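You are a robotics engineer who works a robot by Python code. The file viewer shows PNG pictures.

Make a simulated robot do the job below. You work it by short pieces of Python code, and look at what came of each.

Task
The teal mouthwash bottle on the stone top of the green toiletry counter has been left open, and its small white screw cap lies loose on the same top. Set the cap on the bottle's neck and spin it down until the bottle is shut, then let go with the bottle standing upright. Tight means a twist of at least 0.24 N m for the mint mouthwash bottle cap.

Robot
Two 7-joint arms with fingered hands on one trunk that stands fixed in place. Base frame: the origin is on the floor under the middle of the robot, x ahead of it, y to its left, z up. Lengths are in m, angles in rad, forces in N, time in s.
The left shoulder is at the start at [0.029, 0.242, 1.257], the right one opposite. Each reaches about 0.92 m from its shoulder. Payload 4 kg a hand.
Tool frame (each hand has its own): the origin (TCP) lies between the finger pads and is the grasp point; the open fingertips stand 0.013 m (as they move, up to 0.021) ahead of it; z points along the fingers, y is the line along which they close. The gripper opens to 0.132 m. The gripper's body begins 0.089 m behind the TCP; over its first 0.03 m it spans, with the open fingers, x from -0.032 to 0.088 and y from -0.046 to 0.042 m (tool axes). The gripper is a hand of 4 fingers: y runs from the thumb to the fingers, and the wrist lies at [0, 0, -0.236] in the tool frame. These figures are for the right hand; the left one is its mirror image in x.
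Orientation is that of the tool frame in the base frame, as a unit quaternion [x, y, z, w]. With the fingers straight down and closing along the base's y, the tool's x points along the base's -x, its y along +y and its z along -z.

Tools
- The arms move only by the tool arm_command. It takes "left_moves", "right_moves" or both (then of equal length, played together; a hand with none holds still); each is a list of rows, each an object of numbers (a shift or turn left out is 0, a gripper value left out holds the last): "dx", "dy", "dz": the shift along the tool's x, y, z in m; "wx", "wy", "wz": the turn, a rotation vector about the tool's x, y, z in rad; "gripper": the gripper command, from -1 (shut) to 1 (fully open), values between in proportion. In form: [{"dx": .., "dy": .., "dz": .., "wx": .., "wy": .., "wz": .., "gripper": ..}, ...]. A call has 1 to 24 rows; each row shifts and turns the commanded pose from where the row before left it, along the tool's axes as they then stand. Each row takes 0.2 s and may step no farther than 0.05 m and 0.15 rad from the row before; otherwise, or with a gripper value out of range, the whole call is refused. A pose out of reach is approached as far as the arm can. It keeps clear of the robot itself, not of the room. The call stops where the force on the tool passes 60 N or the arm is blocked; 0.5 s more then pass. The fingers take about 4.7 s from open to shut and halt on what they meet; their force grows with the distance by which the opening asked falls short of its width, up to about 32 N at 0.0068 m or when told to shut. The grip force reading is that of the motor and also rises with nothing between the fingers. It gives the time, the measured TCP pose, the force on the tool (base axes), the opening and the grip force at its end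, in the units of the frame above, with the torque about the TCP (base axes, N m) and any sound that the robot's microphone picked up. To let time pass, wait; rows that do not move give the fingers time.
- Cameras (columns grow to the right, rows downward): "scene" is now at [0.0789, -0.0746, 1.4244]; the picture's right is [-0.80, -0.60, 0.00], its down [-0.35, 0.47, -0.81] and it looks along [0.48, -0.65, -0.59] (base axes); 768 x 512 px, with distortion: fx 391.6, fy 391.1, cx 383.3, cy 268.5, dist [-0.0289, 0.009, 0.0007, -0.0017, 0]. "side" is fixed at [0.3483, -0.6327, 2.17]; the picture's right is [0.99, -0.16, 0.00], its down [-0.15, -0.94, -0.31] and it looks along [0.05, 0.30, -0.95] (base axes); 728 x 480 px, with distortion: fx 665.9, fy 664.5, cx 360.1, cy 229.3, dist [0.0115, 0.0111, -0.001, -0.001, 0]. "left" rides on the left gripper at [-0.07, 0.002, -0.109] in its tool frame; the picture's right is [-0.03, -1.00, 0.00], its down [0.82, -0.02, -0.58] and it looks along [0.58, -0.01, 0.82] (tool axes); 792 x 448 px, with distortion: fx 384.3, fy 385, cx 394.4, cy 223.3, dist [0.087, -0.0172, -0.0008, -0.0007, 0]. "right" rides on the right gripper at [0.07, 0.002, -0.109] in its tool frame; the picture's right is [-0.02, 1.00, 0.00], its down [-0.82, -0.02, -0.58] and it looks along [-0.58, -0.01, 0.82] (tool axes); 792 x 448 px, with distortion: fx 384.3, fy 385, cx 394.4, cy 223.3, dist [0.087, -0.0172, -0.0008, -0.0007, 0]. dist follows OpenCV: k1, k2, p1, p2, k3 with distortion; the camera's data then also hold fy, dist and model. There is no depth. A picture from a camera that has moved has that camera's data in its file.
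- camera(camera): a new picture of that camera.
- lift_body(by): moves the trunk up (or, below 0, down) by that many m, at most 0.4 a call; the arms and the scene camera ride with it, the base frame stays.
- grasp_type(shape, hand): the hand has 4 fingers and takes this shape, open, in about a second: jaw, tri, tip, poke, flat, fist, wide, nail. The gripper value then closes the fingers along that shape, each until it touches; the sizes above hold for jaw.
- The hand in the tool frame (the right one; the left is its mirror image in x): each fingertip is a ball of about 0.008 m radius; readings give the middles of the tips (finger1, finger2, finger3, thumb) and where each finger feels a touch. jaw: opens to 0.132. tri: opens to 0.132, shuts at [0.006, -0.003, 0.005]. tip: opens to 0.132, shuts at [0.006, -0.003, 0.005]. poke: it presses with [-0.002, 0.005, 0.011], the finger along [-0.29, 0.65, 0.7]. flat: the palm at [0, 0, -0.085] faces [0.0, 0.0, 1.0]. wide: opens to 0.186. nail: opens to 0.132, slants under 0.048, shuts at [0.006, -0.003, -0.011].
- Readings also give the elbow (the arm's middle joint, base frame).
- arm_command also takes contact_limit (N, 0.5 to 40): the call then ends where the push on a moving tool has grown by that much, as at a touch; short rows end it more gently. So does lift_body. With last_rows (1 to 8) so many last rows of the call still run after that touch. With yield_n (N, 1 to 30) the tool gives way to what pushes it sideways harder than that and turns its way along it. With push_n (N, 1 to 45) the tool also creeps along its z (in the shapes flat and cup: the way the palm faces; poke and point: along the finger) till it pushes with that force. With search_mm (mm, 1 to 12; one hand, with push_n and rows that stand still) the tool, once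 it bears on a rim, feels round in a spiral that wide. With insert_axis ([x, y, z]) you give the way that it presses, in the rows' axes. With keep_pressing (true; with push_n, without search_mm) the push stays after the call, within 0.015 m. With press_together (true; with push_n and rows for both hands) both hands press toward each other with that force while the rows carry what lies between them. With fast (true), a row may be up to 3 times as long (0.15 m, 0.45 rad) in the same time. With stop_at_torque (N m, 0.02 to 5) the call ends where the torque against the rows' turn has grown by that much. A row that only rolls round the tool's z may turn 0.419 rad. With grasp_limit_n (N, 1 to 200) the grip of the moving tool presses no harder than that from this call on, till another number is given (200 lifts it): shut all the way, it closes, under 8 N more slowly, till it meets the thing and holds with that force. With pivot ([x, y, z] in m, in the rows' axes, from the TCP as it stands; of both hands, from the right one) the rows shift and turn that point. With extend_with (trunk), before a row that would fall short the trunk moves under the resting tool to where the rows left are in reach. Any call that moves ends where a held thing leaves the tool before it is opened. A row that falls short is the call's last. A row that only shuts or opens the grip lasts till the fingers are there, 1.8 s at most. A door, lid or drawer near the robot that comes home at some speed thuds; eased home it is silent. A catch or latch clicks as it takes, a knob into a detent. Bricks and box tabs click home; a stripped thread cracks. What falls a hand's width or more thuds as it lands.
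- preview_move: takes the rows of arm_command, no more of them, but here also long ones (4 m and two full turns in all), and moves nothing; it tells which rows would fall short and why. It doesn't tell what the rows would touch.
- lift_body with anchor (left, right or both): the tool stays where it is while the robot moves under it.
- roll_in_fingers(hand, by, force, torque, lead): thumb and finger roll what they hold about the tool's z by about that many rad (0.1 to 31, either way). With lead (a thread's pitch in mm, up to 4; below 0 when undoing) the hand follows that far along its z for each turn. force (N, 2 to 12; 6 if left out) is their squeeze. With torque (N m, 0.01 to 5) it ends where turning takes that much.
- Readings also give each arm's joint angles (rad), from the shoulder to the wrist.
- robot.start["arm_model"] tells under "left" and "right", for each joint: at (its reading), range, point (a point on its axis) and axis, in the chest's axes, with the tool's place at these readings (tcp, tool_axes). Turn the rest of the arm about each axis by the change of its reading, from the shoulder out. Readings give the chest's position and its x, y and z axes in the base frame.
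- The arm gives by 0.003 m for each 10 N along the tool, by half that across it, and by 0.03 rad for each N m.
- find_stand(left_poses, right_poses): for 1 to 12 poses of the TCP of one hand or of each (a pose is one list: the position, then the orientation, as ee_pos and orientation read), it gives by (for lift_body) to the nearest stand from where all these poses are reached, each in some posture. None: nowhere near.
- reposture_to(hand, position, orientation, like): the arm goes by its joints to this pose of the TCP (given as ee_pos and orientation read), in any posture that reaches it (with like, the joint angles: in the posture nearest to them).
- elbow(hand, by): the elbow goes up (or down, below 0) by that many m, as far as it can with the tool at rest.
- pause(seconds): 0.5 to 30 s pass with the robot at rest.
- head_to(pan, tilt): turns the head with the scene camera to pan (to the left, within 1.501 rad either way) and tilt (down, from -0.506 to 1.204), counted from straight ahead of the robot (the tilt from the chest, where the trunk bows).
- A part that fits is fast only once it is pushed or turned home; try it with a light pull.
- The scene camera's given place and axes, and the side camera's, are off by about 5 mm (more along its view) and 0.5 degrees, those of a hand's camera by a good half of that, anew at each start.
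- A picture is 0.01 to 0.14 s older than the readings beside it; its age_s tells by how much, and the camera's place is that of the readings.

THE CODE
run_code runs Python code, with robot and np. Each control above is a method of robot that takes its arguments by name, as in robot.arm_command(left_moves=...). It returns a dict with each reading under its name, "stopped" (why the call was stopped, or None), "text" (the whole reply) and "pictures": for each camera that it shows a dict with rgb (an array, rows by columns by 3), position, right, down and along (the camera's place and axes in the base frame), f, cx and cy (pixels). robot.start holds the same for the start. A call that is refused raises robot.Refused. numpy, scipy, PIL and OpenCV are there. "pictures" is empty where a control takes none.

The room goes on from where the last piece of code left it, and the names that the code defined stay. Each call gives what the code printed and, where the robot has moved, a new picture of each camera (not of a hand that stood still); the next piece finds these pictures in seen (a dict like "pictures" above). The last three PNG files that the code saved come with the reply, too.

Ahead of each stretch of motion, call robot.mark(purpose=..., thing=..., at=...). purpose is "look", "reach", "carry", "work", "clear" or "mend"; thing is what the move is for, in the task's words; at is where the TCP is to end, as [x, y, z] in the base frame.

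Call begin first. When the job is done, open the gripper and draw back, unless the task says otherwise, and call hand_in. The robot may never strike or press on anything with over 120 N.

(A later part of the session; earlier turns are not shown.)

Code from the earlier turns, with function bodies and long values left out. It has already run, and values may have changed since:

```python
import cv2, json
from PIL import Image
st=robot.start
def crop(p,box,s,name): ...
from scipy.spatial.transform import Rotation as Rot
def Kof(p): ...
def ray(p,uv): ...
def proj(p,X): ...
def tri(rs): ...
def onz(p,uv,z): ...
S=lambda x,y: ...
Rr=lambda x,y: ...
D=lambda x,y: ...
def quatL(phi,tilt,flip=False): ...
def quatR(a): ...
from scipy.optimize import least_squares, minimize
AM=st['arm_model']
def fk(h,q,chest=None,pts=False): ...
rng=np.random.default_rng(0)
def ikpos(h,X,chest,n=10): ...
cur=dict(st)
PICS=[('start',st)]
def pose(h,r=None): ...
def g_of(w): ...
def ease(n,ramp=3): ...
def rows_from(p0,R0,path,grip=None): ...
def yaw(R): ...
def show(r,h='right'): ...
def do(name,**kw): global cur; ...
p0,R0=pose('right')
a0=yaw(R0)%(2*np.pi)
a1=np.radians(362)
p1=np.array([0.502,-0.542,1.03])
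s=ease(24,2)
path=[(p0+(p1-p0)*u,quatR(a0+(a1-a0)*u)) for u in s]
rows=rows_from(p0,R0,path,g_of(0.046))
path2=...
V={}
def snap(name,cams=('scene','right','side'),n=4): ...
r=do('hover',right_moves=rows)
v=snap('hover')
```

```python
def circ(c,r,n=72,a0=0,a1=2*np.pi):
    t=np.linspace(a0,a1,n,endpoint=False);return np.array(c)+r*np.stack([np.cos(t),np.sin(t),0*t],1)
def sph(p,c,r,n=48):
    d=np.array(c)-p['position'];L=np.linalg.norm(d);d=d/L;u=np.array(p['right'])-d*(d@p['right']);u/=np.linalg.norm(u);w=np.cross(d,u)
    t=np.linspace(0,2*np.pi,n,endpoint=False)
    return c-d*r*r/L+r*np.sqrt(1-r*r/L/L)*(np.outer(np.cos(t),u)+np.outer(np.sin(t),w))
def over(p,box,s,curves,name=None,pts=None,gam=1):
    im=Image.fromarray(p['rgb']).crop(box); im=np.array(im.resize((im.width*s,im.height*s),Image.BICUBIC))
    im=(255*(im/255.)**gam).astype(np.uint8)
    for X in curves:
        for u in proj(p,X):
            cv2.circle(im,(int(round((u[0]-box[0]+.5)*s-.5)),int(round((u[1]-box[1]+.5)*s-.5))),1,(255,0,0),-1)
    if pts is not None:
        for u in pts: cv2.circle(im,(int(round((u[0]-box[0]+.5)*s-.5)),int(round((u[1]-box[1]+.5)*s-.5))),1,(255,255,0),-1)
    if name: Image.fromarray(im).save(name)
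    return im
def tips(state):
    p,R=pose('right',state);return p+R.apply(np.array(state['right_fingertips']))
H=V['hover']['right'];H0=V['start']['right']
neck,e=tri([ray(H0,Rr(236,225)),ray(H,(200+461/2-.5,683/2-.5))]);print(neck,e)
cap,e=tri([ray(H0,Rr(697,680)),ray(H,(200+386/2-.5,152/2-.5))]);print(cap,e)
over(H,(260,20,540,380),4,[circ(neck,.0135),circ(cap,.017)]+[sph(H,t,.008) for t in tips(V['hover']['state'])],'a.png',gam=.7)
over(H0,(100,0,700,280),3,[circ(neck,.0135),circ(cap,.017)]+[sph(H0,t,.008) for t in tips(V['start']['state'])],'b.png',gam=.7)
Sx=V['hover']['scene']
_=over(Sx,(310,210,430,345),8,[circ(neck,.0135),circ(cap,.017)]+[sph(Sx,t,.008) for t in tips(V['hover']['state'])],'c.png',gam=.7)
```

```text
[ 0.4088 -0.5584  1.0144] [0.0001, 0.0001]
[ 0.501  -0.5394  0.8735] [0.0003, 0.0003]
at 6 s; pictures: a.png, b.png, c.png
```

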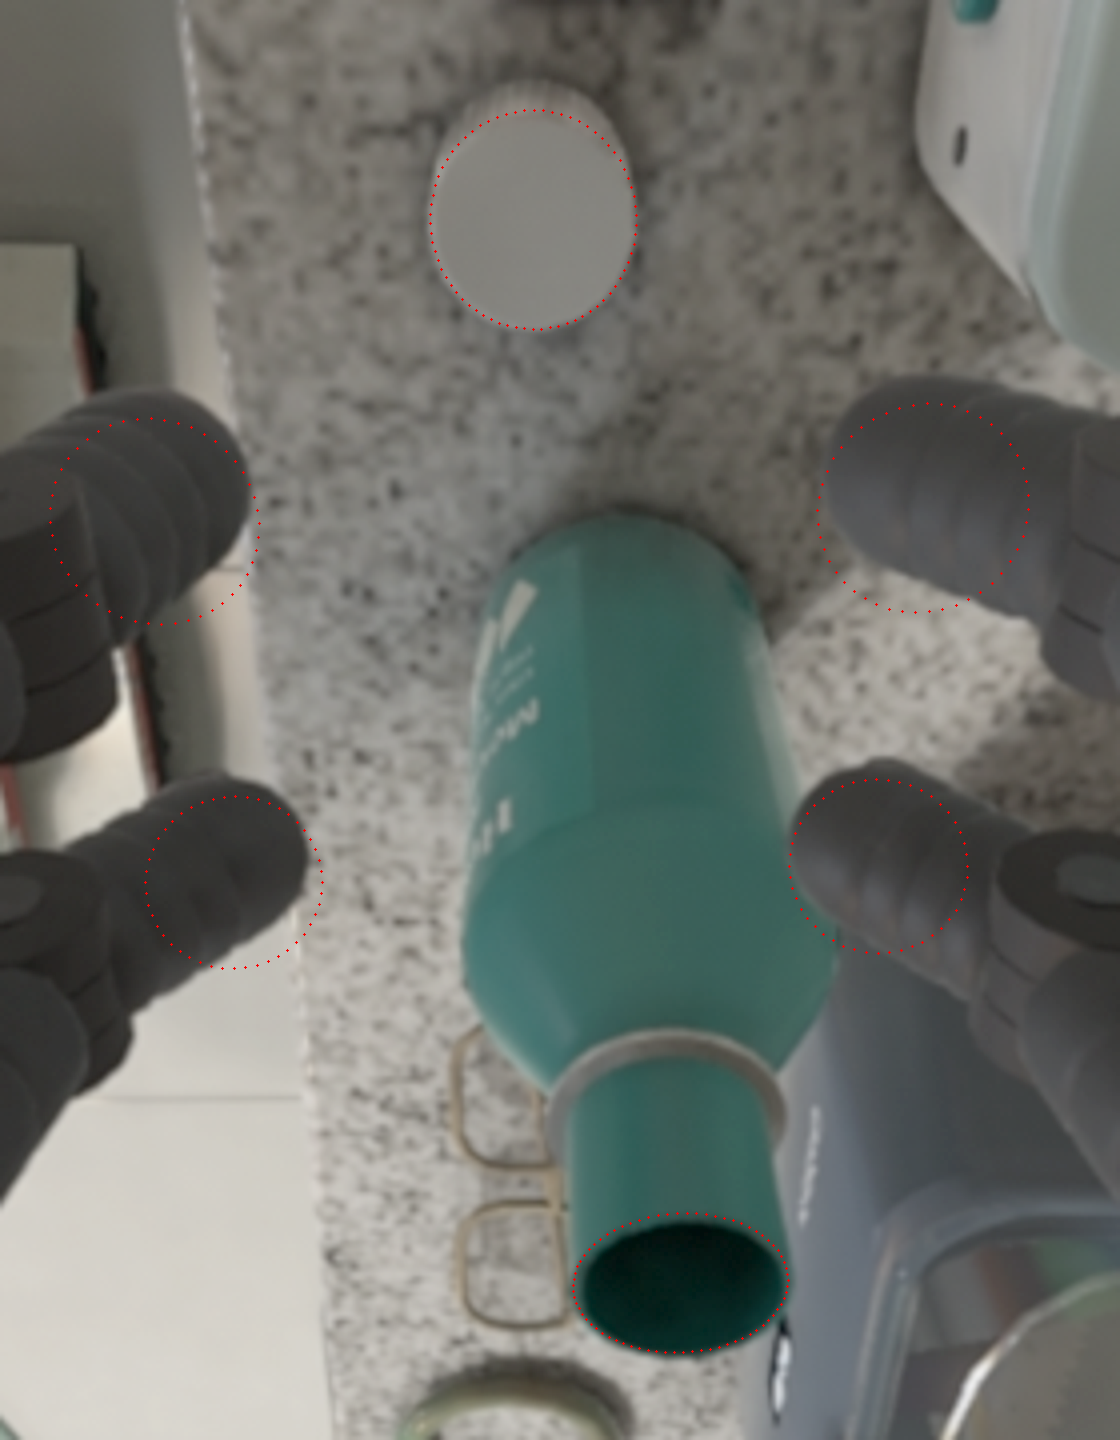

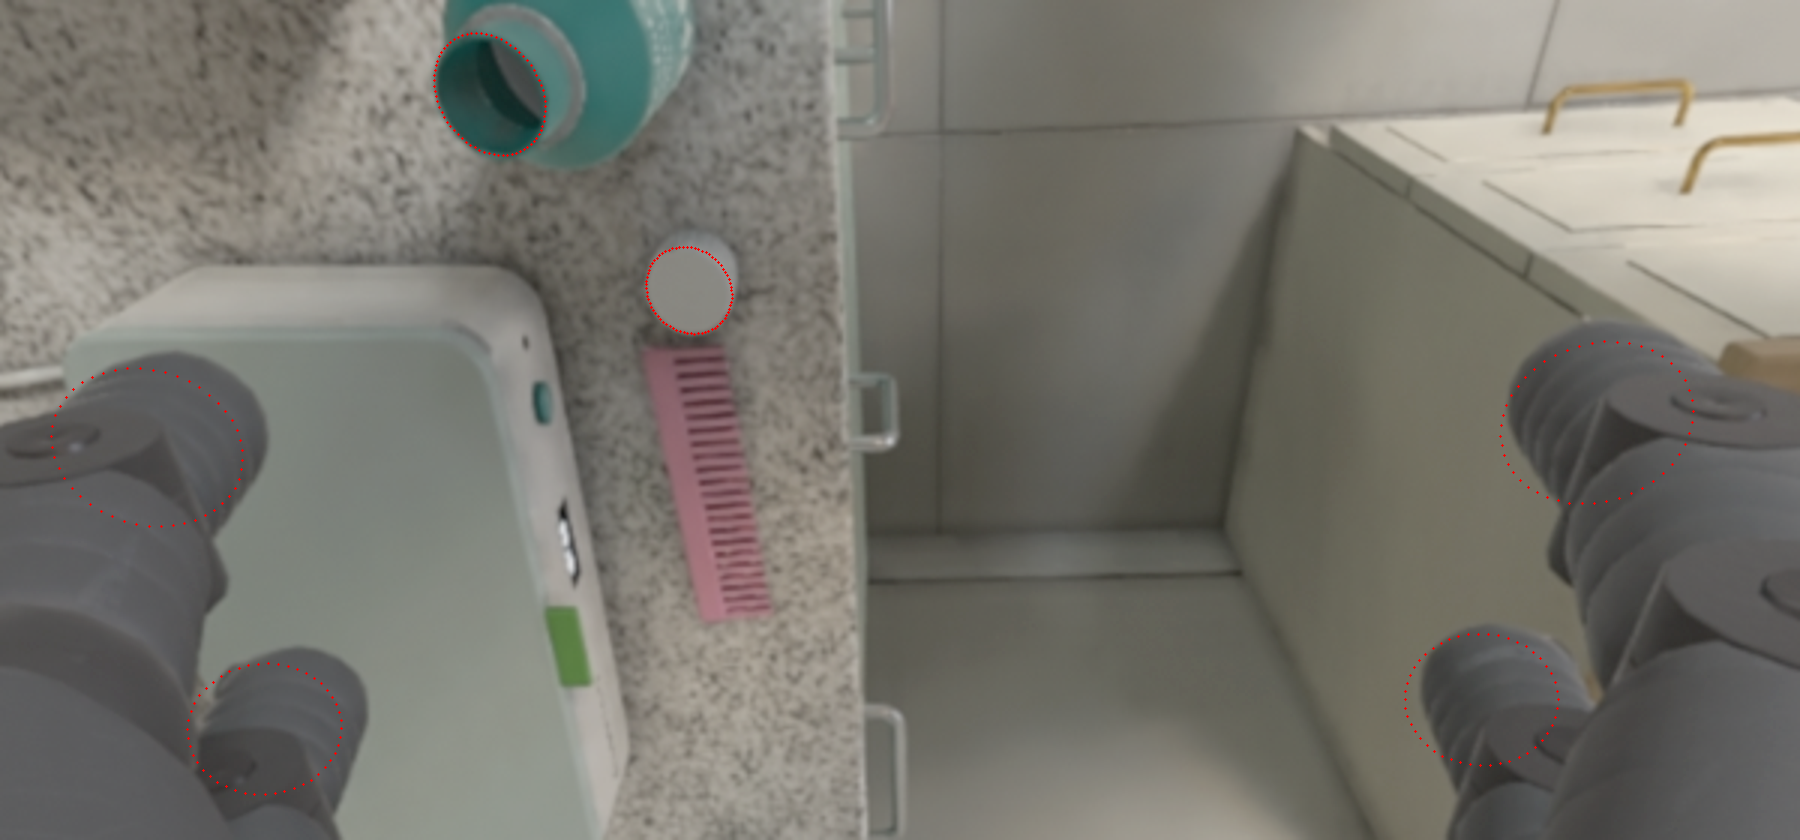

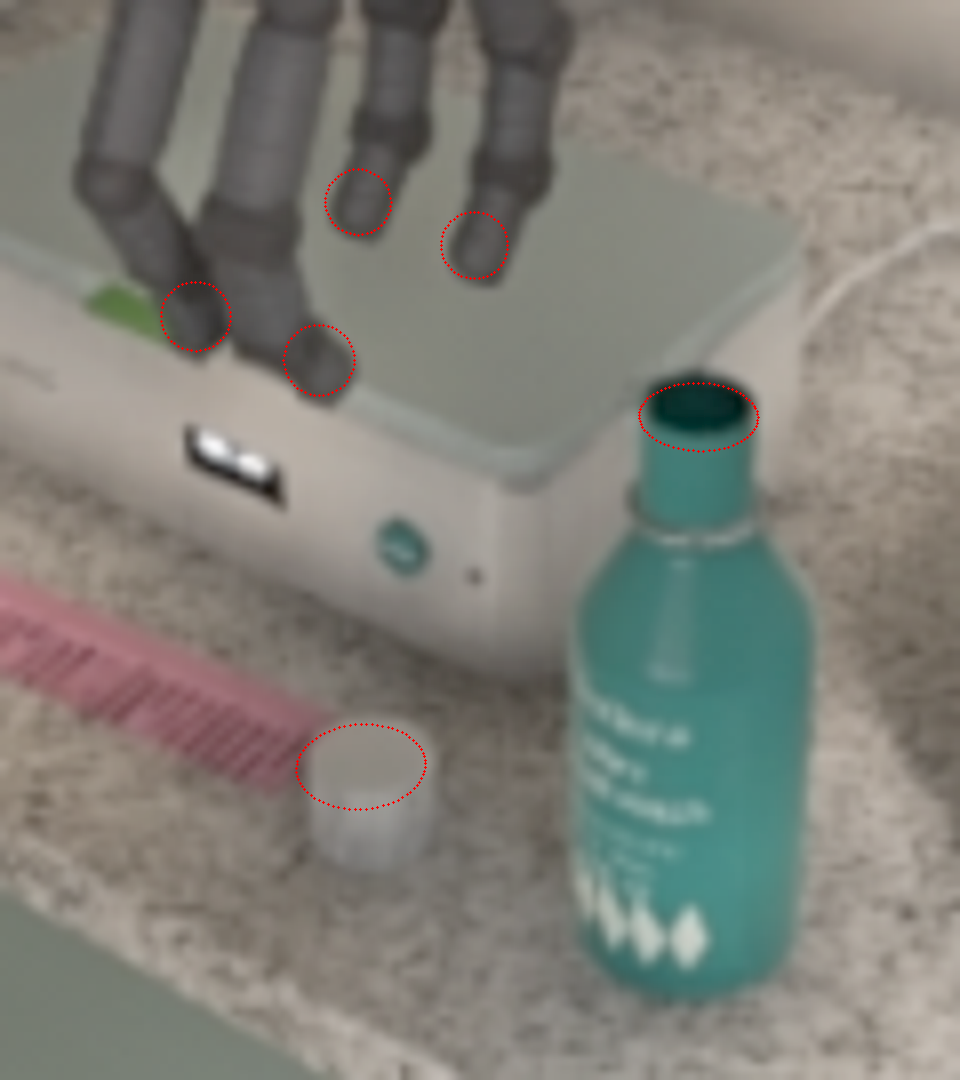

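```python
def corr(p,c):
    q=dict(p);M=np.stack([p['right'],p['down'],p['along']],1)
    M2=M@Rot.from_rotvec(c[3:6]).as_matrix()
    q['position']=p['position']+M@c[:3];q['right'],q['down'],q['along']=M2.T;return q
def ortho(p,z,x0=0.36,x1=0.56,y0=-0.80,y1=-0.485,res=0.0007):
    xs=np.arange(x0,x1,res);ys=np.arange(y0,y1,res);X,Y=np.meshgrid(xs,ys)
    uv=proj(p,np.stack([X.ravel(),Y.ravel(),0*X.ravel()+z],1)).reshape(*X.shape,2).astype(np.float32)
    return cv2.remap(cv2.cvtColor(p['rgb'],cv2.COLOR_RGB2GRAY),uv[...,0],uv[...,1],cv2.INTER_CUBIC).astype(np.float32),xs,ys
def match(pa,pb,z,thr=0.75,w=14,sr=14,step=14,blur=(1.0,1.0),**kw):
    A,xs,ys=ortho(pa,z,**kw);B,_,_=ortho(pb,z,**kw);res=xs[1]-xs[0]
    vA=A>0;vB=B>0
    A=cv2.GaussianBlur(A,(0,0),blur[0])-cv2.GaussianBlur(A,(0,0),5);B=cv2.GaussianBlur(B,(0,0),blur[1])-cv2.GaussianBlur(B,(0,0),5)
    out=[]
    for i in range(w+sr,len(ys)-w-sr,step):
        for j in range(w+sr,len(xs)-w-sr,step):
            if not vA[i-w-8:i+w+9,j-w-8:j+w+9].all() or not vB[i-w-8:i+w+9,j-w-8:j+w+9].all():continue
            m=cv2.matchTemplate(B[i-w-sr:i+w+sr+1,j-w-sr:j+w+sr+1],A[i-w:i+w+1,j-w:j+w+1],cv2.TM_CCOEFF_NORMED)
            a,b=np.unravel_index(m.argmax(),m.shape)
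            if m.max()<thr or min(a,b)==0 or max(a,b)==2*sr:continue
            da=.5*(m[a-1,b]-m[a+1,b])/(m[a-1,b]-2*m[a,b]+m[a+1,b]);db=.5*(m[a,b-1]-m[a,b+1])/(m[a,b-1]-2*m[a,b]+m[a,b+1])
            Xa=np.array([xs[j],ys[i],z]);Xb=Xa+[(b+db-sr)*res,(a+da-sr)*res,0]
            out.append((proj(pa,Xa)[0],proj(pb,Xb)[0],Xa,Xb-Xa,m.max()))
    return out
M1=match(H0,H,0.848,y1=-0.475,blur=(.7,1.3))
for m in M1: print(m[2],m[3]*1000,round(m[4],2))
```

```text
[ 0.4286 -0.7804  0.848 ] [0.4698 0.946  0.    ] 0.97
[ 0.4384 -0.7804  0.848 ] [0.5113 0.9628 0.    ] 0.97
[ 0.4482 -0.7804  0.848 ] [0.4463 1.1008 0.    ] 0.96
[ 0.458  -0.7804  0.848 ] [0.5123 1.1513 0.    ] 0.76
[ 0.4286 -0.7706  0.848 ] [0.4516 0.9418 0.    ] 0.96
[ 0.4384 -0.7706  0.848 ] [0.4394 1.01   0.    ] 0.97
[ 0.4482 -0.7706  0.848 ] [0.4178 1.0574 0.    ] 0.95
[ 0.458  -0.7706  0.848 ] [0.4104 1.1137 0.    ] 0.81
[ 0.4286 -0.7608  0.848 ] [0.4564 0.8195 0.    ] 0.91
[ 0.4384 -0.7608  0.848 ] [0.4215 0.9782 0.    ] 0.97
[ 0.4482 -0.7608  0.848 ] [0.3946 1.0342 0.    ] 0.96
[ 0.458  -0.7608  0.848 ] [0.3707 1.0385 0.    ] 0.87
[ 0.4286 -0.751   0.848 ] [0.5518 0.7815 0.    ] 0.76
[ 0.4384 -0.751   0.848 ] [0.4639 0.819  0.    ] 0.97
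[ 0.4482 -0.751   0.848 ] [0.4094 0.933  0.    ] 0.96
[ 0.458 -0.751  0.848] [0.6458 0.9999 0.    ] 0.89
[ 0.4384 -0.7412  0.848 ] [0.4786 0.7832 0.    ] 0.95
[ 0.4482 -0.7412  0.848 ] [0.3974 0.8757 0.    ] 0.96
[ 0.458  -0.7412  0.848 ] [0.6057 0.9583 0.    ] 0.79
[ 0.4384 -0.7314  0.848 ] [0.6862 0.6818 0.    ] 0.81
[ 0.4482 -0.7314  0.848 ] [0.3711 0.7718 0.    ] 0.95
[ 0.458  -0.7314  0.848 ] [0.3405 0.9108 0.    ] 0.82
[ 0.4482 -0.7216  0.848 ] [0.4129 0.6377 0.    ] 0.95
[ 0.458  -0.7216  0.848 ] [0.2096 0.9535 0.    ] 0.87
[ 0.4482 -0.7118  0.848 ] [0.4919 0.6922 0.    ] 0.89
[ 0.458  -0.7118  0.848 ] [0.1042 0.9335 0.    ] 0.85
[ 0.4776 -0.6138  0.848 ] [-0.09    0.6561  0.    ] 0.81
[ 0.4776 -0.604   0.848 ] [0.0309 0.5942 0.    ] 0.98
[ 0.4874 -0.604   0.848 ] [-0.1516  0.9441  0.    ] 0.89
[ 0.4972 -0.604   0.848 ] [-0.7349  1.8181  0.    ] 0.77
[ 0.507 -0.604  0.848] [-1.5193  1.4715  0.    ] 0.84
[ 0.5168 -0.604   0.848 ] [-1.0483  1.0386  0.    ] 0.88
[ 0.4678 -0.5942  0.848 ] [0.2174 0.6095 0.    ] 0.79
[ 0.4776 -0.5942  0.848 ] [0.0372 0.5604 0.    ] 0.99
[ 0.4874 -0.5942  0.848 ] [0.0097 0.5716 0.    ] 0.99
[ 0.4972 -0.5942  0.848 ] [-0.0163  0.6746  0.    ] 0.97
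[ 0.507  -0.5942  0.848 ] [-0.0438  0.7213  0.    ] 0.94
[ 0.5168 -0.5942  0.848 ] [-0.0482  0.6862  0.    ] 0.97
[ 0.4678 -0.5844  0.848 ] [0.1003 0.505  0.    ] 0.85
[ 0.4776 -0.5844  0.848 ] [0.0412 0.5302 0.    ] 0.99
[ 0.4874 -0.5844  0.848 ] [0.0407 0.5553 0.    ] 0.99
[ 0.4972 -0.5844  0.848 ] [0.032  0.6082 0.    ] 0.98
[ 0.507  -0.5844  0.848 ] [-0.0162  0.5812  0.    ] 0.97
[ 0.5168 -0.5844  0.848 ] [-0.0294  0.597   0.    ] 0.98
[ 0.4678 -0.5746  0.848 ] [-0.069  0.553  0.   ] 0.93
[ 0.4776 -0.5746  0.848 ] [0.0069 0.5321 0.    ] 0.98
[ 0.4874 -0.5746  0.848 ] [-0.0006  0.4839  0.    ] 0.97
[ 0.4972 -0.5746  0.848 ] [-0.0192  0.4542  0.    ] 0.89
[ 0.507  -0.5746  0.848 ] [-0.0037  0.4652  0.    ] 0.87
[ 0.5168 -0.5746  0.848 ] [-0.0815  0.4595  0.    ] 0.92
[ 0.458  -0.5648  0.848 ] [-0.0935  0.5093  0.    ] 0.81
[ 0.4678 -0.5648  0.848 ] [-0.0032  0.5332  0.    ] 0.95
[ 0.4286 -0.555   0.848 ] [-7.1426 -1.9319  0.    ] 0.8
[ 0.458 -0.555  0.848] [0.0301 0.4072 0.    ] 0.86
[ 0.4678 -0.555   0.848 ] [-0.1539  0.3142  0.    ] 0.87
[ 0.458  -0.5452  0.848 ] [0.0958 0.4186 0.    ] 0.94
[ 0.4678 -0.5452  0.848 ] [-0.0149  0.4373  0.    ] 0.82
[ 0.4482 -0.5354  0.848 ] [-0.1926  0.3192  0.    ] 0.79
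[ 0.458  -0.5354  0.848 ] [0.0472 0.4848 0.    ] 0.97
[ 0.4678 -0.5354  0.848 ] [0.0186 0.5419 0.    ] 0.8
[ 0.4384 -0.5256  0.848 ] [-0.0005  0.4248  0.    ] 0.84
[ 0.4482 -0.5256  0.848 ] [0.029  0.5039 0.    ] 0.98
[ 0.458  -0.5256  0.848 ] [-0.0409  0.5116  0.    ] 0.98
[ 0.4678 -0.5256  0.848 ] [-0.1386  0.5212  0.    ] 0.91
[ 0.4972 -0.5256  0.848 ] [-7.2078  2.6217  0.    ] 0.81
[ 0.507  -0.5256  0.848 ] [-8.7274  2.867   0.    ] 0.76
[ 0.4286 -0.5158  0.848 ] [-0.0023  0.4557  0.    ] 0.97
[ 0.4384 -0.5158  0.848 ] [-0.0664  0.4603  0.    ] 0.97
[ 0.4482 -0.5158  0.848 ] [-0.0696  0.4896  0.    ] 0.98
[ 0.458  -0.5158  0.848 ] [-0.057   0.5231  0.    ] 0.99
[ 0.4678 -0.5158  0.848 ] [-0.0628  0.5488  0.    ] 0.99
[ 0.4776 -0.5158  0.848 ] [-0.043   0.6222  0.    ] 0.87
[ 0.507  -0.5158  0.848 ] [-0.2547  0.7596  0.    ] 0.85
[ 0.5168 -0.5158  0.848 ] [-0.1666  0.1396  0.    ] 0.9
[ 0.4286 -0.506   0.848 ] [-0.0394  0.4644  0.    ] 0.98
[ 0.4384 -0.506   0.848 ] [-0.0726  0.4521  0.    ] 0.98
[ 0.4482 -0.506   0.848 ] [-0.0548  0.4779  0.    ] 0.98
[ 0.458 -0.506  0.848] [-0.0235  0.5064  0.    ] 0.99
[ 0.4678 -0.506   0.848 ] [-0.0245  0.5137  0.    ] 0.99
[ 0.4776 -0.506   0.848 ] [-0.0134  0.5329  0.    ] 0.99
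[ 0.4874 -0.506   0.848 ] [-0.0485  0.5184  0.    ] 0.99
[ 0.4972 -0.506   0.848 ] [-0.0764  0.4986  0.    ] 0.98
[ 0.507 -0.506  0.848] [-0.046   0.4823  0.    ] 0.99
[ 0.5168 -0.506   0.848 ] [-0.0847  0.4675  0.    ] 0.99
[ 0.4286 -0.4962  0.848 ] [-0.1082  0.4825  0.    ] 0.96
[ 0.4384 -0.4962  0.848 ] [-0.1046  0.3002  0.    ] 0.9
[ 0.4482 -0.4962  0.848 ] [-0.0644  0.3128  0.    ] 0.89
[ 0.458  -0.4962  0.848 ] [0.0402 0.4424 0.    ] 0.96
[ 0.4678 -0.4962  0.848 ] [-0.0283  0.4972  0.    ] 0.99
[ 0.4776 -0.4962  0.848 ] [-0.1059  0.52    0.    ] 0.98
[ 0.4874 -0.4962  0.848 ] [-0.0901  0.5309  0.    ] 0.99
[ 0.4972 -0.4962  0.848 ] [-0.0365  0.5511  0.    ] 0.99
[ 0.507  -0.4962  0.848 ] [-0.036  0.524  0.   ] 0.99
[ 0.5168 -0.4962  0.848 ] [-0.0776  0.5186  0.    ] 0.99
at 6 s; pictures: none, as the robot has not moved
```

```python
M1=[m for m in M1 if m[4]>0.94]
A4=lambda x,y:np.array([260+x/4-.5,20+y/4-.5])
tipobs=np.array([A4(924,474),A4(872,839),A4(228,857),A4(152,489)])
ph,Rh=pose('right',V['hover']['state'])
tipH=ph+Rh.apply(np.array([[.018,.0303,.005],[-.018,.0303,.005],[-.018,-.0303,.005],[.018,-.0303,.005]]))
def res(x):
    c=x[:6];zc=x[6];nk=x[7:10];cp=x[10:13]
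    a,b=corr(H0,c),corr(H,c)
    e=[c[:3]/0.003,c[3:]/0.005]
    e.append(((proj(b,tipH)-tipobs)/1.2).ravel())
    e.append(np.concatenate([(onz(a,m[0],zc)-onz(b,m[1],zc))[:2] for m in M1])/0.002)
    e+= [(proj(a,nk)[0]-Rr(236,225))/.7,(proj(b,nk)[0]-A4(681,1286))/.7,(proj(a,cp)[0]-Rr(697,680))/.7,(proj(b,cp)[0]-A4(533,222))/.7]
    return np.concatenate(e)
sol=least_squares(res,np.r_[np.zeros(6),0.848,neck,cap],x_scale=0.001)
print(sol.x,sol.cost,np.sqrt(np.diag(np.linalg.inv(sol.jac.T@sol.jac))))
CH=sol.x[:6];zc=sol.x[6];neck=sol.x[7:10];cap=sol.x[10:13]
Hc=corr(H,CH)
for uv in [(540,3),(530,50),(524,90),(545,112)]: print('box lid',onz(Hc,uv,0.93))
for uv in [(492,3),(489,45)]: print('box foot',onz(Hc,uv,zc+.003))
for uv in [(383,17),(436,16)]: print('comb',onz(Hc,uv,zc+.004))
print('lid corner',tri([ray(Hc,(530,105)),ray(corr(H0,CH),(260,113))]))
# knuckles of the near fingers, taken in the plane x=0.018+0.011 of the tool
for uv in [(662,190),(720,203),(562,131),(594,134),(765,400)]:
    o,d=ray(Hc,uv);o=Rh.inv().apply(o-ph);d=Rh.inv().apply(d);print(uv,o+d*(0.027-o[0])/d[0])
_=over(Hc,(330,20,500,380),4,[circ(neck,.0138),circ(neck-[0,0,.026],.017),circ(cap,.017),circ([*cap[:2],zc],.017),circ([*neck[:2],zc],.03),circ([*neck[:2],zc+.112],.03)]+[sph(Hc,t,.0075) for t in tipH],'a.png',gam=.7)
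```

```text
[ 0.0003  0.0033  0.0001  0.0062 -0.0015  0.0037  0.8492  0.4089 -0.5579
  1.0169  0.5003 -0.5396  0.8745] 4.412289462116656 [0.0004 0.0004 0.0007 0.0023 0.002  0.0032 0.0019 0.0006 0.0004 0.0008
 0.0005 0.0004 0.0024]
box lid [ 0.5453 -0.6086  0.93  ]
box lid [ 0.5255 -0.6085  0.93  ]
box lid [ 0.5062 -0.6096  0.93  ]
box lid [ 0.4943 -0.6235  0.93  ]
box foot [ 0.5377 -0.6034  0.8522]
box foot [ 0.5136 -0.6054  0.8522]
comb [ 0.5304 -0.5332  0.8532]
comb [ 0.531  -0.5679  0.8532]
lid corner (array([ 0.4993, -0.6098,  0.9321]), [0.0038, 0.0038])
(662, 190) [ 0.027   0.0516 -0.045 ]
(720, 203) [ 0.027   0.0585 -0.0501]
(562, 131) [ 0.027   0.0439 -0.0139]
(594, 134) [ 0.027   0.0508 -0.0167]
(765, 400) [ 0.027   0.0381 -0.0872]
at 6 s; pictures: a.png
```

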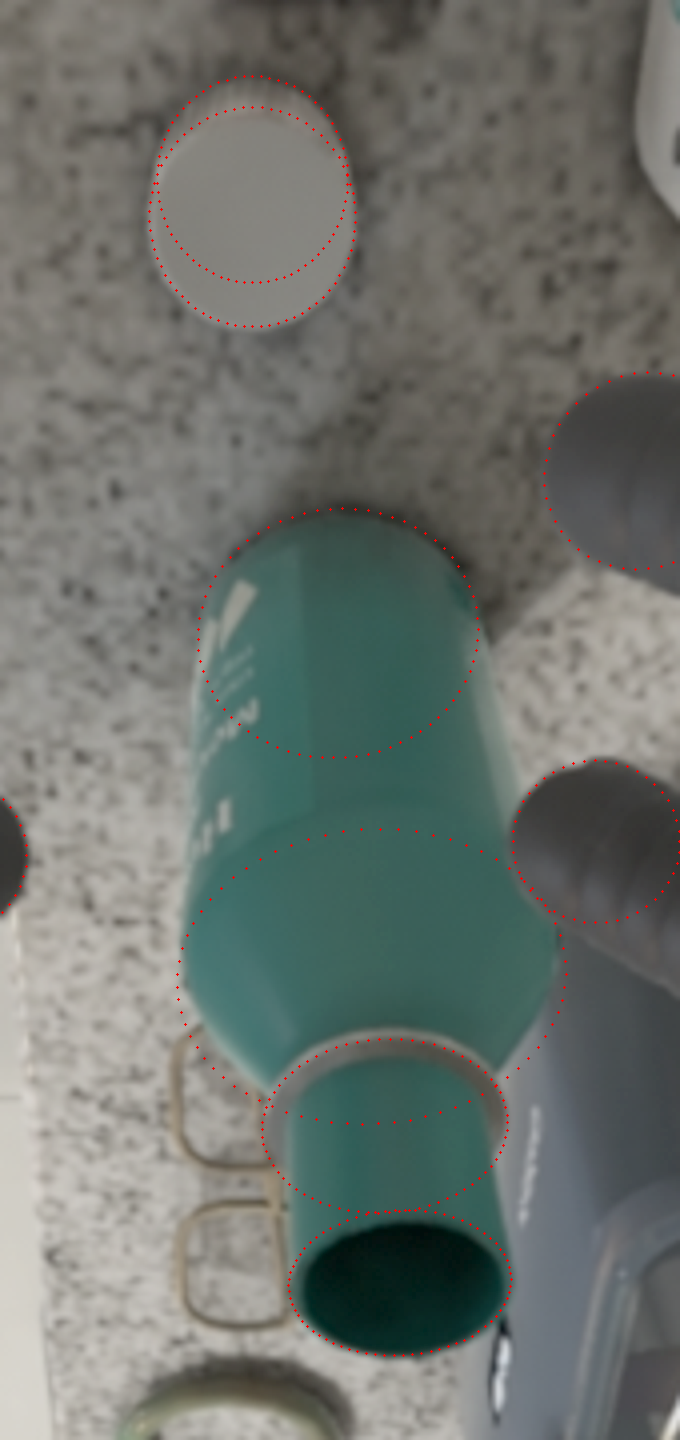

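```python
def line(p1,R1,n,grip=None,ramp=3,h='right',dyaw=None,frm=None):
    p0,R0=frm or pose(h);s=ease(n,ramp)
    w=(R0.inv()*R1).as_rotvec()
    return rows_from(p0,R0,[(p0+(np.array(p1)-p0)*u,R0*Rot.from_rotvec(w*u)) for u in s],grip)
r=do('pre',right_moves=line([0.5003,-0.5392,0.905],quatR(np.radians(3)),9,g_of(0.039)));show(r)
v=snap('pre')
Hc=corr(v['right'],CH)
crop(v['scene'],(290,200,440,350),6,'a.png')
_=over(Hc,(200,0,700,448),3,[circ([*cap[:2],.877],.017),circ([*cap[:2],.85],.017),circ([*neck[:2],zc],.03)]+[sph(Hc,t,.0075) for t in tips(cur)],'b.png',gam=.7)
```

```text
t 8.0 stopped None
 pos [ 0.5016 -0.5383  0.9082] yaw 3.3 z [ 0.0019  0.0041 -1.    ]
  force [-0.7, 0.1, -0.4]
  wrist_torque [-0.02, 0.0, 0.01]
  width 0.0384
  grasp_force 0.1
  fingertips [[0.0185, 0.0275, 0.0053], [-0.0189, 0.0269, 0.0058], [-0.0179, -0.0261, 0.0052], [0.0178, -0.0269, 0.005]]
  joint angles [-1.065, 2.166, 0.417, 1.356, -1.059, 0.934, -1.576]
  elbow [0.2294, -0.5283, 1.3275]
at 8 s; pictures: scene, right, side, a.png, b.png
```

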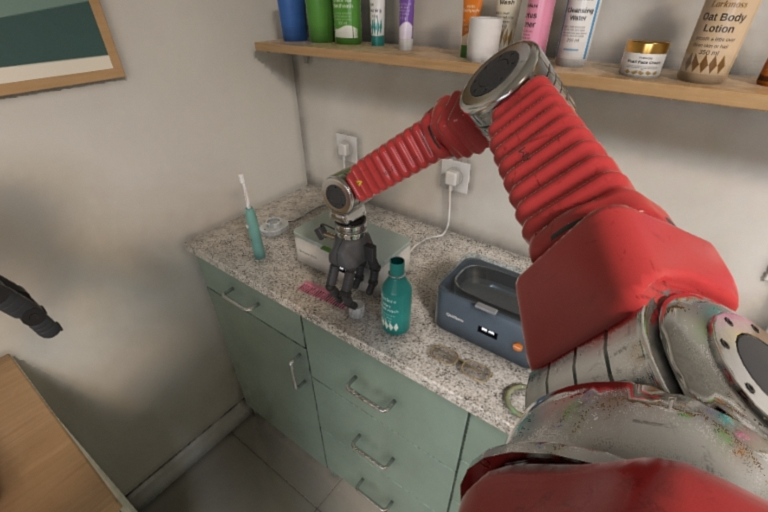

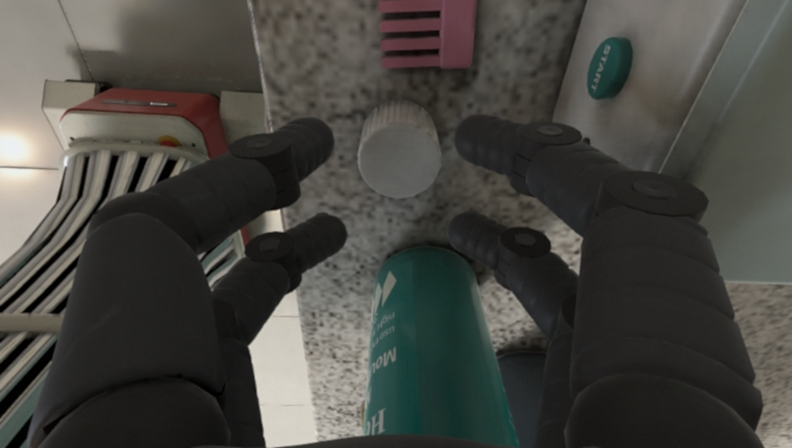

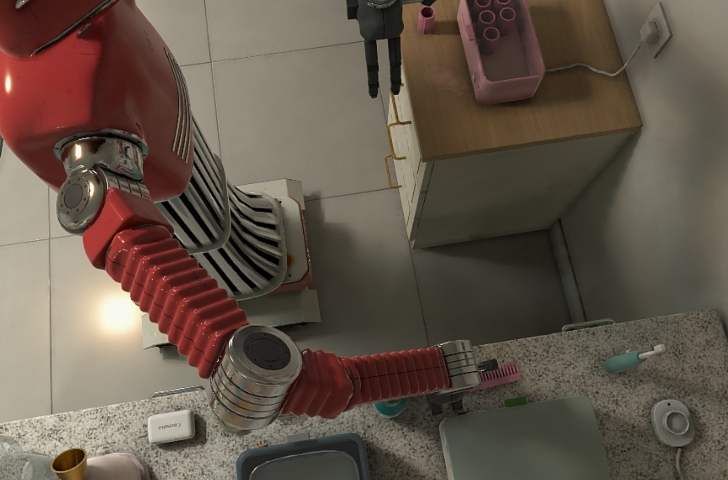

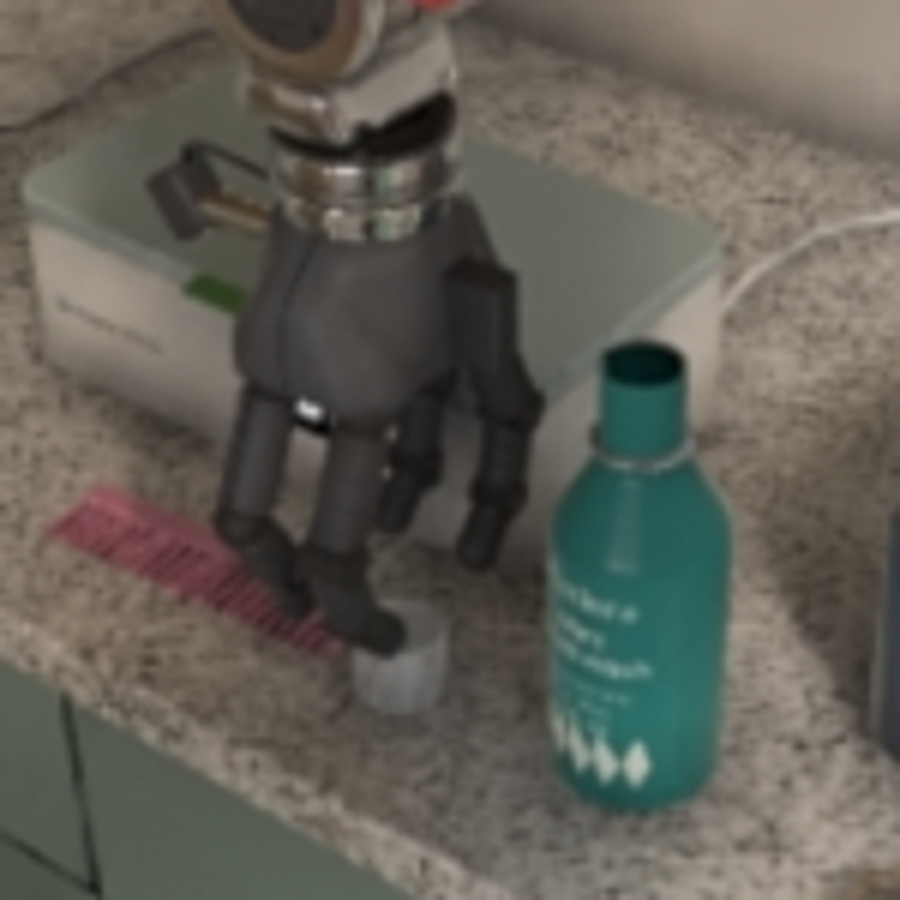

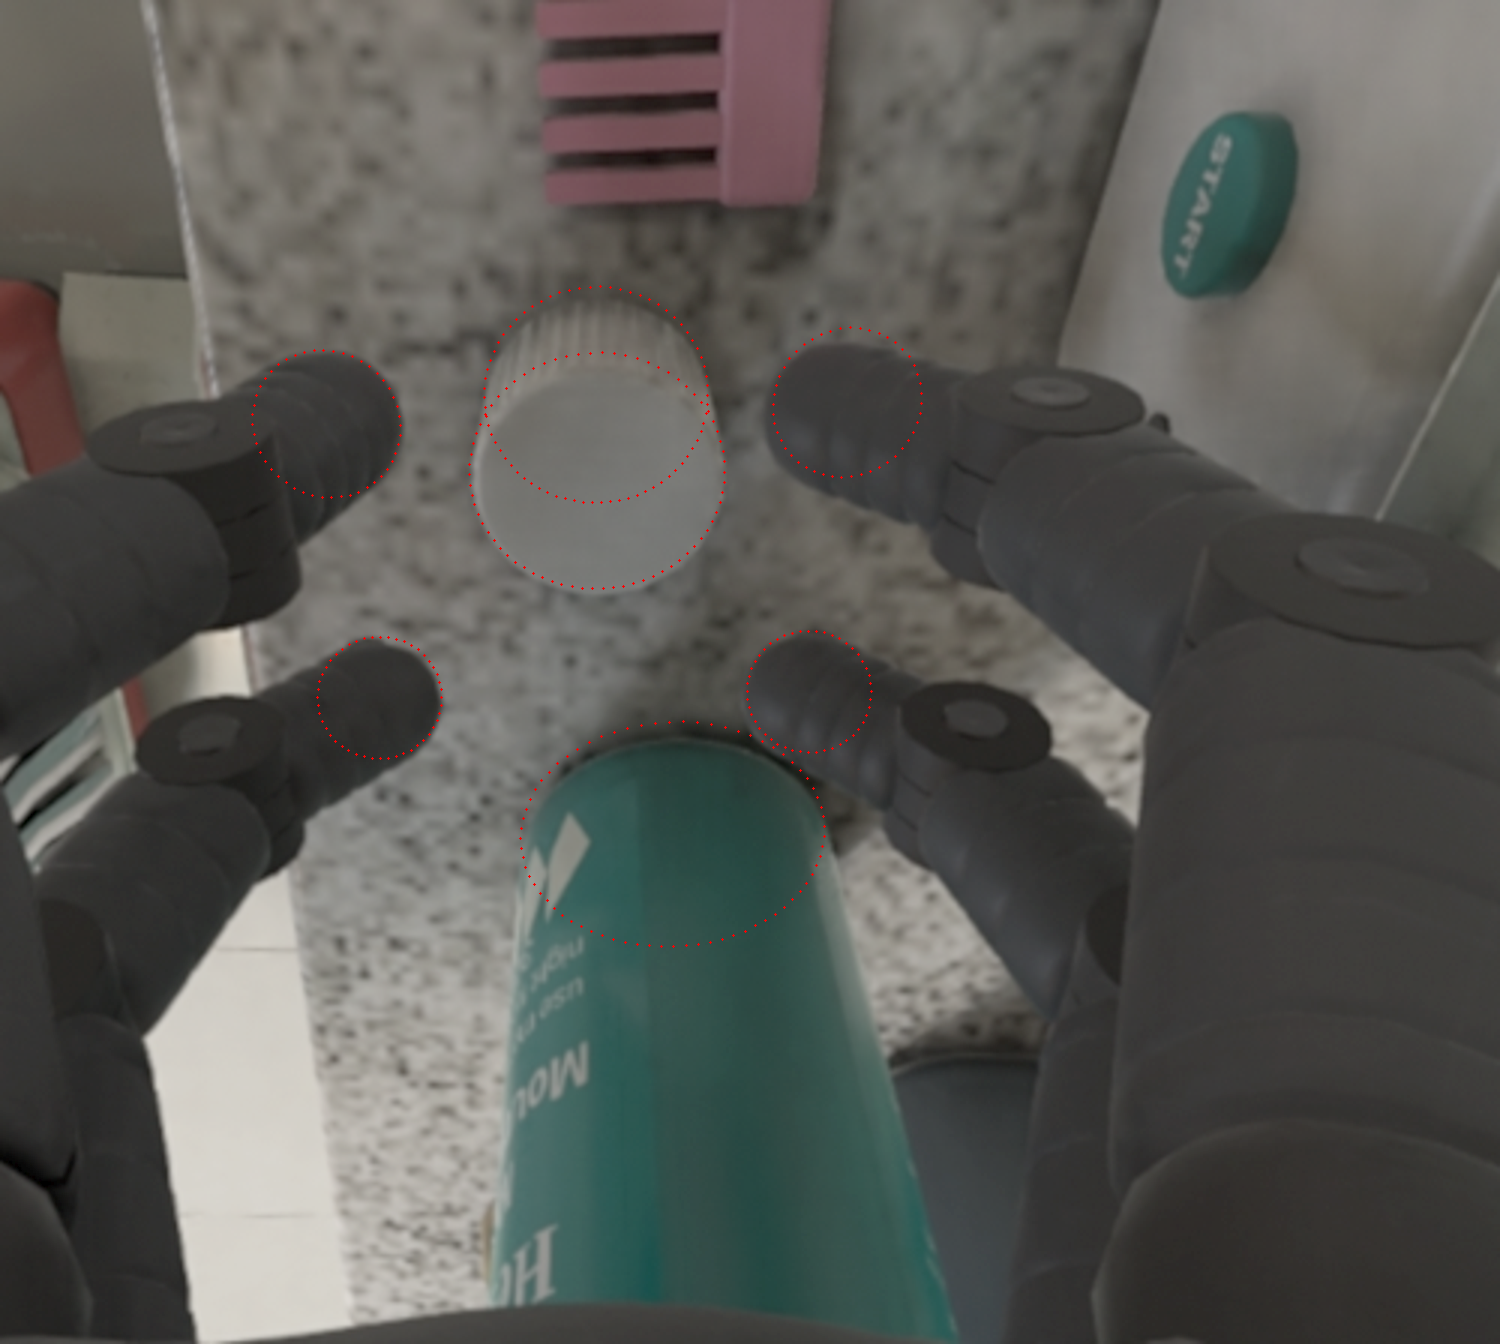

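```python
r=robot.camera(camera='right');print(r['text']);print(r.keys())
print(r['pictures']['right']['position'],PICS[-1][1]['pictures']['right']['position'],V['pre']['right']['position'])
print(V['hover']['right']['position'],PICS[1][1]['pictures']['right']['position'])
print(V['hover']['right']['along'],PICS[1][1]['pictures']['right']['along'])
print(PICS[-1][1]['text'])
H2=V['pre']['right']
M2=[m for m in match(corr(H,CH),corr(H2,CH),0.85,x0=0.40,x1=0.56,y0=-0.62,y1=-0.475,res=0.0005,blur=(.7,1.3)) if m[4]>.93]
print(len(M2),np.mean([m[3] for m in M2],0),np.std([m[3] for m in M2],0))
print(np.median([tri([ray(corr(H,CH),m[0]),ray(corr(H2,CH),m[1])])[0][2] for m in M2]))
```

```text
taken
dict_keys(['stopped', 'text', 'taken', 'pictures'])
Traceback (most recent call last):
  File "code12", line 3, in <module>
    print(r['pictures']['right']['position'],PICS[-1][1]['pictures']['right']['position'],V['pre']['right']['position'])
                                             ~~~~~~~~~~~~~~~~~~~~~~~^^^^^^^^^
KeyError: 'right'
at 8 s; pictures: none, as the robot has not moved
```

```python
for n in('start','hover','pre'):
    p,R=pose('right',V[n]['state']);c=V[n]['right']
    print(n,R.inv().apply(c['position']-p),R.inv().apply(c['along']),R.inv().apply(c['right']))
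    T,A=fk('right',V[n]['state']['right_joint angles'],V[n]['state']);print('   fk',T-p,A[:,2])
print(PICS[-1][1]['text'])
H2=V['pre']['right']
M2=[m for m in match(corr(H,CH),corr(H2,CH),0.85,x0=0.40,x1=0.56,y0=-0.62,y1=-0.475,res=0.0005,blur=(.7,1.3)) if m[4]>.93]
print(len(M2),np.mean([m[3] for m in M2],0),np.std([m[3] for m in M2],0))
print(np.median([tri([ray(corr(H,CH),m[0]),ray(corr(H2,CH),m[1])])[0][2] for m in M2]))
```

```text
start [ 0.0696  0.0038 -0.1093] [-0.5785 -0.014   0.8155] [-0.0241  0.9998  0.0001]
   fk [-0.0015  0.0004  0.0013] [-0.0009  0.0009 -1.    ]
hover [ 0.0694  0.0011 -0.1094] [-0.5759 -0.0142  0.8173] [-0.0228  0.9998  0.0011]
   fk [ 0.0003 -0.0004  0.0021] [ 0.0028 -0.0047 -1.    ]
pre [ 0.0686  0.0011 -0.1085] [-0.5769 -0.0137  0.8167] [-0.0237  0.9997  0.0001]
   fk [-0.0005 -0.0006  0.0013] [ 0.003   0.0049 -1.    ]
clock: 8.0
left_ee_pos: [0.4711, -0.0107, 1.1999]
left_orientation: [0.0, 1.0, 0.0, -0.001]
left_force: [0.4, 1.3, 0.2]
left_wrist_torque: [-0.02, -0.03, 0.04]
left_width: 0.1319
left_grasp_force: 0.1
left_shape: jaw
left_fingertips: [[-0.0168, 0.0738, 0.0049], [0.0175, 0.0737, 0.0049], [0.0185, -0.0736, 0.0051], [-0.0183, -0.074, 0.0056]]
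left_joint angles: [1.7, 0.171, -1.176, 1.501, -1.497, 1.986, -0.206]
left_elbow: [0.3793, 0.2749, 1.3025]
right_ee_pos: [0.5016, -0.5383, 0.9082]
right_orientation: [1.0, 0.029, 0.001, -0.002]
right_force: [-0.7, 0.1, -0.4]
right_wrist_torque: [-0.02, 0.0, 0.01]
right_width: 0.0384
right_grasp_force: 0.1
right_shape: jaw
right_fingertips: [[0.0185, 0.0275, 0.0053], [-0.0189, 0.0269, 0.0058], [-0.0179, -0.0261, 0.0052], [0.0178, -0.0269, 0.005]]
right_joint angles: [-1.065, 2.166, 0.417, 1.356, -1.059, 0.934, -1.576]
right_elbow: [0.2294, -0.5283, 1.3275]
right joints allow a turn about the tool's z of: [5.061, -1.396]
trunk travel left (down, up): [-0.483, 0.272]
chest position: [0.0099, -0.0004, 1.2562]
chest axes: [[0.9994, 0.0, -0.0344], [0.0, 1.0, -0.0003], [0.0344, 0.0003, 0.9994]]
head pan, tilt: [-0.93, 0.628]
57 [-0.0013 -0.0005  0.    ] [0.0003 0.0003 0.    ]
0.854365288410343
at 8 s; pictures: none, as the robot has not moved
```

```python
MM={('start','hover'):M1,('hover','pre'):M2}
MM[('start','pre')]=[m for m in match(corr(H0,CH),corr(H2,CH),0.85,x0=0.40,x1=0.56,y0=-0.62,y1=-0.475,res=0.0007,blur=(.7,1.6)) if m[4]>.93]
B3=lambda x,y:np.array([200+x/3-.5,y/3-.5])
OBS={'neck':{'start':Rr(236,225),'hover':A4(681,1286)},'cap':{'start':Rr(697,680),'hover':A4(533,222),'pre':B3(598,479)}}
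def bundle(names,sp,sr_,verbose=True):
    def cams(x):
        out={}
        for i,n in enumerate(names):
            out[n]=corr(corr(V[n]['right'],x[:6]),x[13+6*i:19+6*i])
        return out
    def rays(p,uv):
        n=cv2.undistortPoints(np.array(uv,float)[:,None],Kof(p),np.array(p['dist'],float))[:,0]
        return np.c_[n,np.ones(len(n))]
    RM={k:(rays(V[k[0]]['right'],[m[0] for m in ms]),rays(V[k[1]]['right'],[m[1] for m in ms])) for k,ms in MM.items() if len(ms)}
    def pl(p,n,z):
        d=n@np.stack([p['right'],p['down'],p['along']]);return p['position']+d*((z-p['position'][2])/d[:,2])[:,None]
    def res(x,parts=False):
        C=cams(x);e={'prior':np.r_[x[:3]/0.003,x[3:6]/0.005]}
        e['view']=(x[13:].reshape(-1,6)/np.r_[[sp]*3,[sr_]*3]).ravel()
        e['tips']=((proj(corr(H,x[:6]),tipH)-tipobs)/2).ravel()
        for k,(a,b) in RM.items(): e[k]=((pl(C[k[0]],a,x[6])-pl(C[k[1]],b,x[6]))[:,:2]/0.0004).ravel()
        for nm,X in(('neck',x[7:10]),('cap',x[10:13])):
            e[nm]=np.concatenate([(proj(C[n],X)[0]-uv)/.6 for n,uv in OBS[nm].items()])
        return e if parts else np.concatenate(list(e.values()))
    s=least_squares(res,np.r_[CH,0.85,neck,cap,np.zeros(6*len(names))],x_scale=0.001,loss='soft_l1')
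    if verbose:
        print('cost',s.cost,'\ncam',s.x[:6],'zc',s.x[6],'neck',s.x[7:10],'cap',s.x[10:13]);print(s.x[13:].reshape(-1,6))
        print({k:round(float(np.sqrt(np.mean(v**2))),2) for k,v in res(s.x,True).items()})
    return s.x,cams(s.x)
x,C=bundle(['start','hover','pre'],0.00005,0.0001)
x,C=bundle(['start','hover','pre'],0.0007,0.001)
```

```text
cost 29.79492903115868 
cam [-0.0002  0.0018 -0.0041 -0.0034 -0.0008  0.005 ] zc 0.8535824560704016 neck [ 0.4086 -0.558   1.019 ] cap [ 0.5013 -0.5393  0.8779]
[[-0.     -0.     -0.      0.      0.     -0.0001]
 [ 0.0001  0.      0.     -0.      0.      0.0001]
 [-0.0001 -0.     -0.      0.     -0.     -0.    ]]
{'prior': 0.78, 'view': 0.68, 'tips': 1.53, ('start', 'hover'): 0.32, ('hover', 'pre'): 0.82, ('start', 'pre'): 0.62, 'neck': 0.04, 'cap': 0.32}
cost 16.13040435528544 
cam [ 0.      0.0029 -0.001   0.0034 -0.0003  0.0033] zc 0.850656984571763 neck [ 0.4085 -0.558   1.0176] cap [ 0.5001 -0.5394  0.8753]
[[-0.0003 -0.0004 -0.      0.0005  0.     -0.0008]
 [-0.0001  0.0002  0.0001 -0.0002  0.0002  0.0006]
 [-0.0002 -0.0005 -0.0007  0.     -0.0004  0.0002]]
{'prior': 0.57, 'view': 0.45, 'tips': 0.62, ('start', 'hover'): 0.12, ('hover', 'pre'): 0.79, ('start', 'pre'): 0.25, 'neck': 0.13, 'cap': 0.31}
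at 8 s; pictures: none, as the robot has not moved
```

```python
p,R=pose('right')
r=do('down',right_moves=line(p+[-0.0003,-0.0011,-0.0365],quatR(np.radians(3.3)),7,ramp=2),contact_limit=6);show(r)
v=snap('down')
Hc=corr(v['right'],x[:6])
def tcp_cam(v):
    p,R=pose('right',v['state']);return v['right']['position']-R.apply([0.0697,0.002,-0.109])
print(tcp_cam(v))
crop(v['scene'],(290,200,440,350),6,'a.png')
_=over(Hc,(280,80,520,300),5,[circ(x[10:13],.017),circ([*x[10:12],x[6]],.017)],'b.png',gam=.7)
```

```text
t 10.0 stopped None
 pos [ 0.4992 -0.5398  0.8699] yaw 3.3 z [ 0.0019  0.0041 -1.    ]
  force [0.2, 0.5, -0.5]
  wrist_torque [-0.02, 0.02, -0.03]
  width 0.0384
  grasp_force 0.0
  fingertips [[0.0185, 0.0275, 0.0053], [-0.0189, 0.0269, 0.0058], [-0.0179, -0.0261, 0.0052], [0.0178, -0.0269, 0.005]]
  joint angles [-1.159, 2.203, 0.398, 1.312, -1.002, 0.846, -1.611]
  elbow [0.2437, -0.5193, 1.3152]
[ 0.4997 -0.5407  0.8694]
at 10 s; pictures: scene, right, side, a.png, b.png
```

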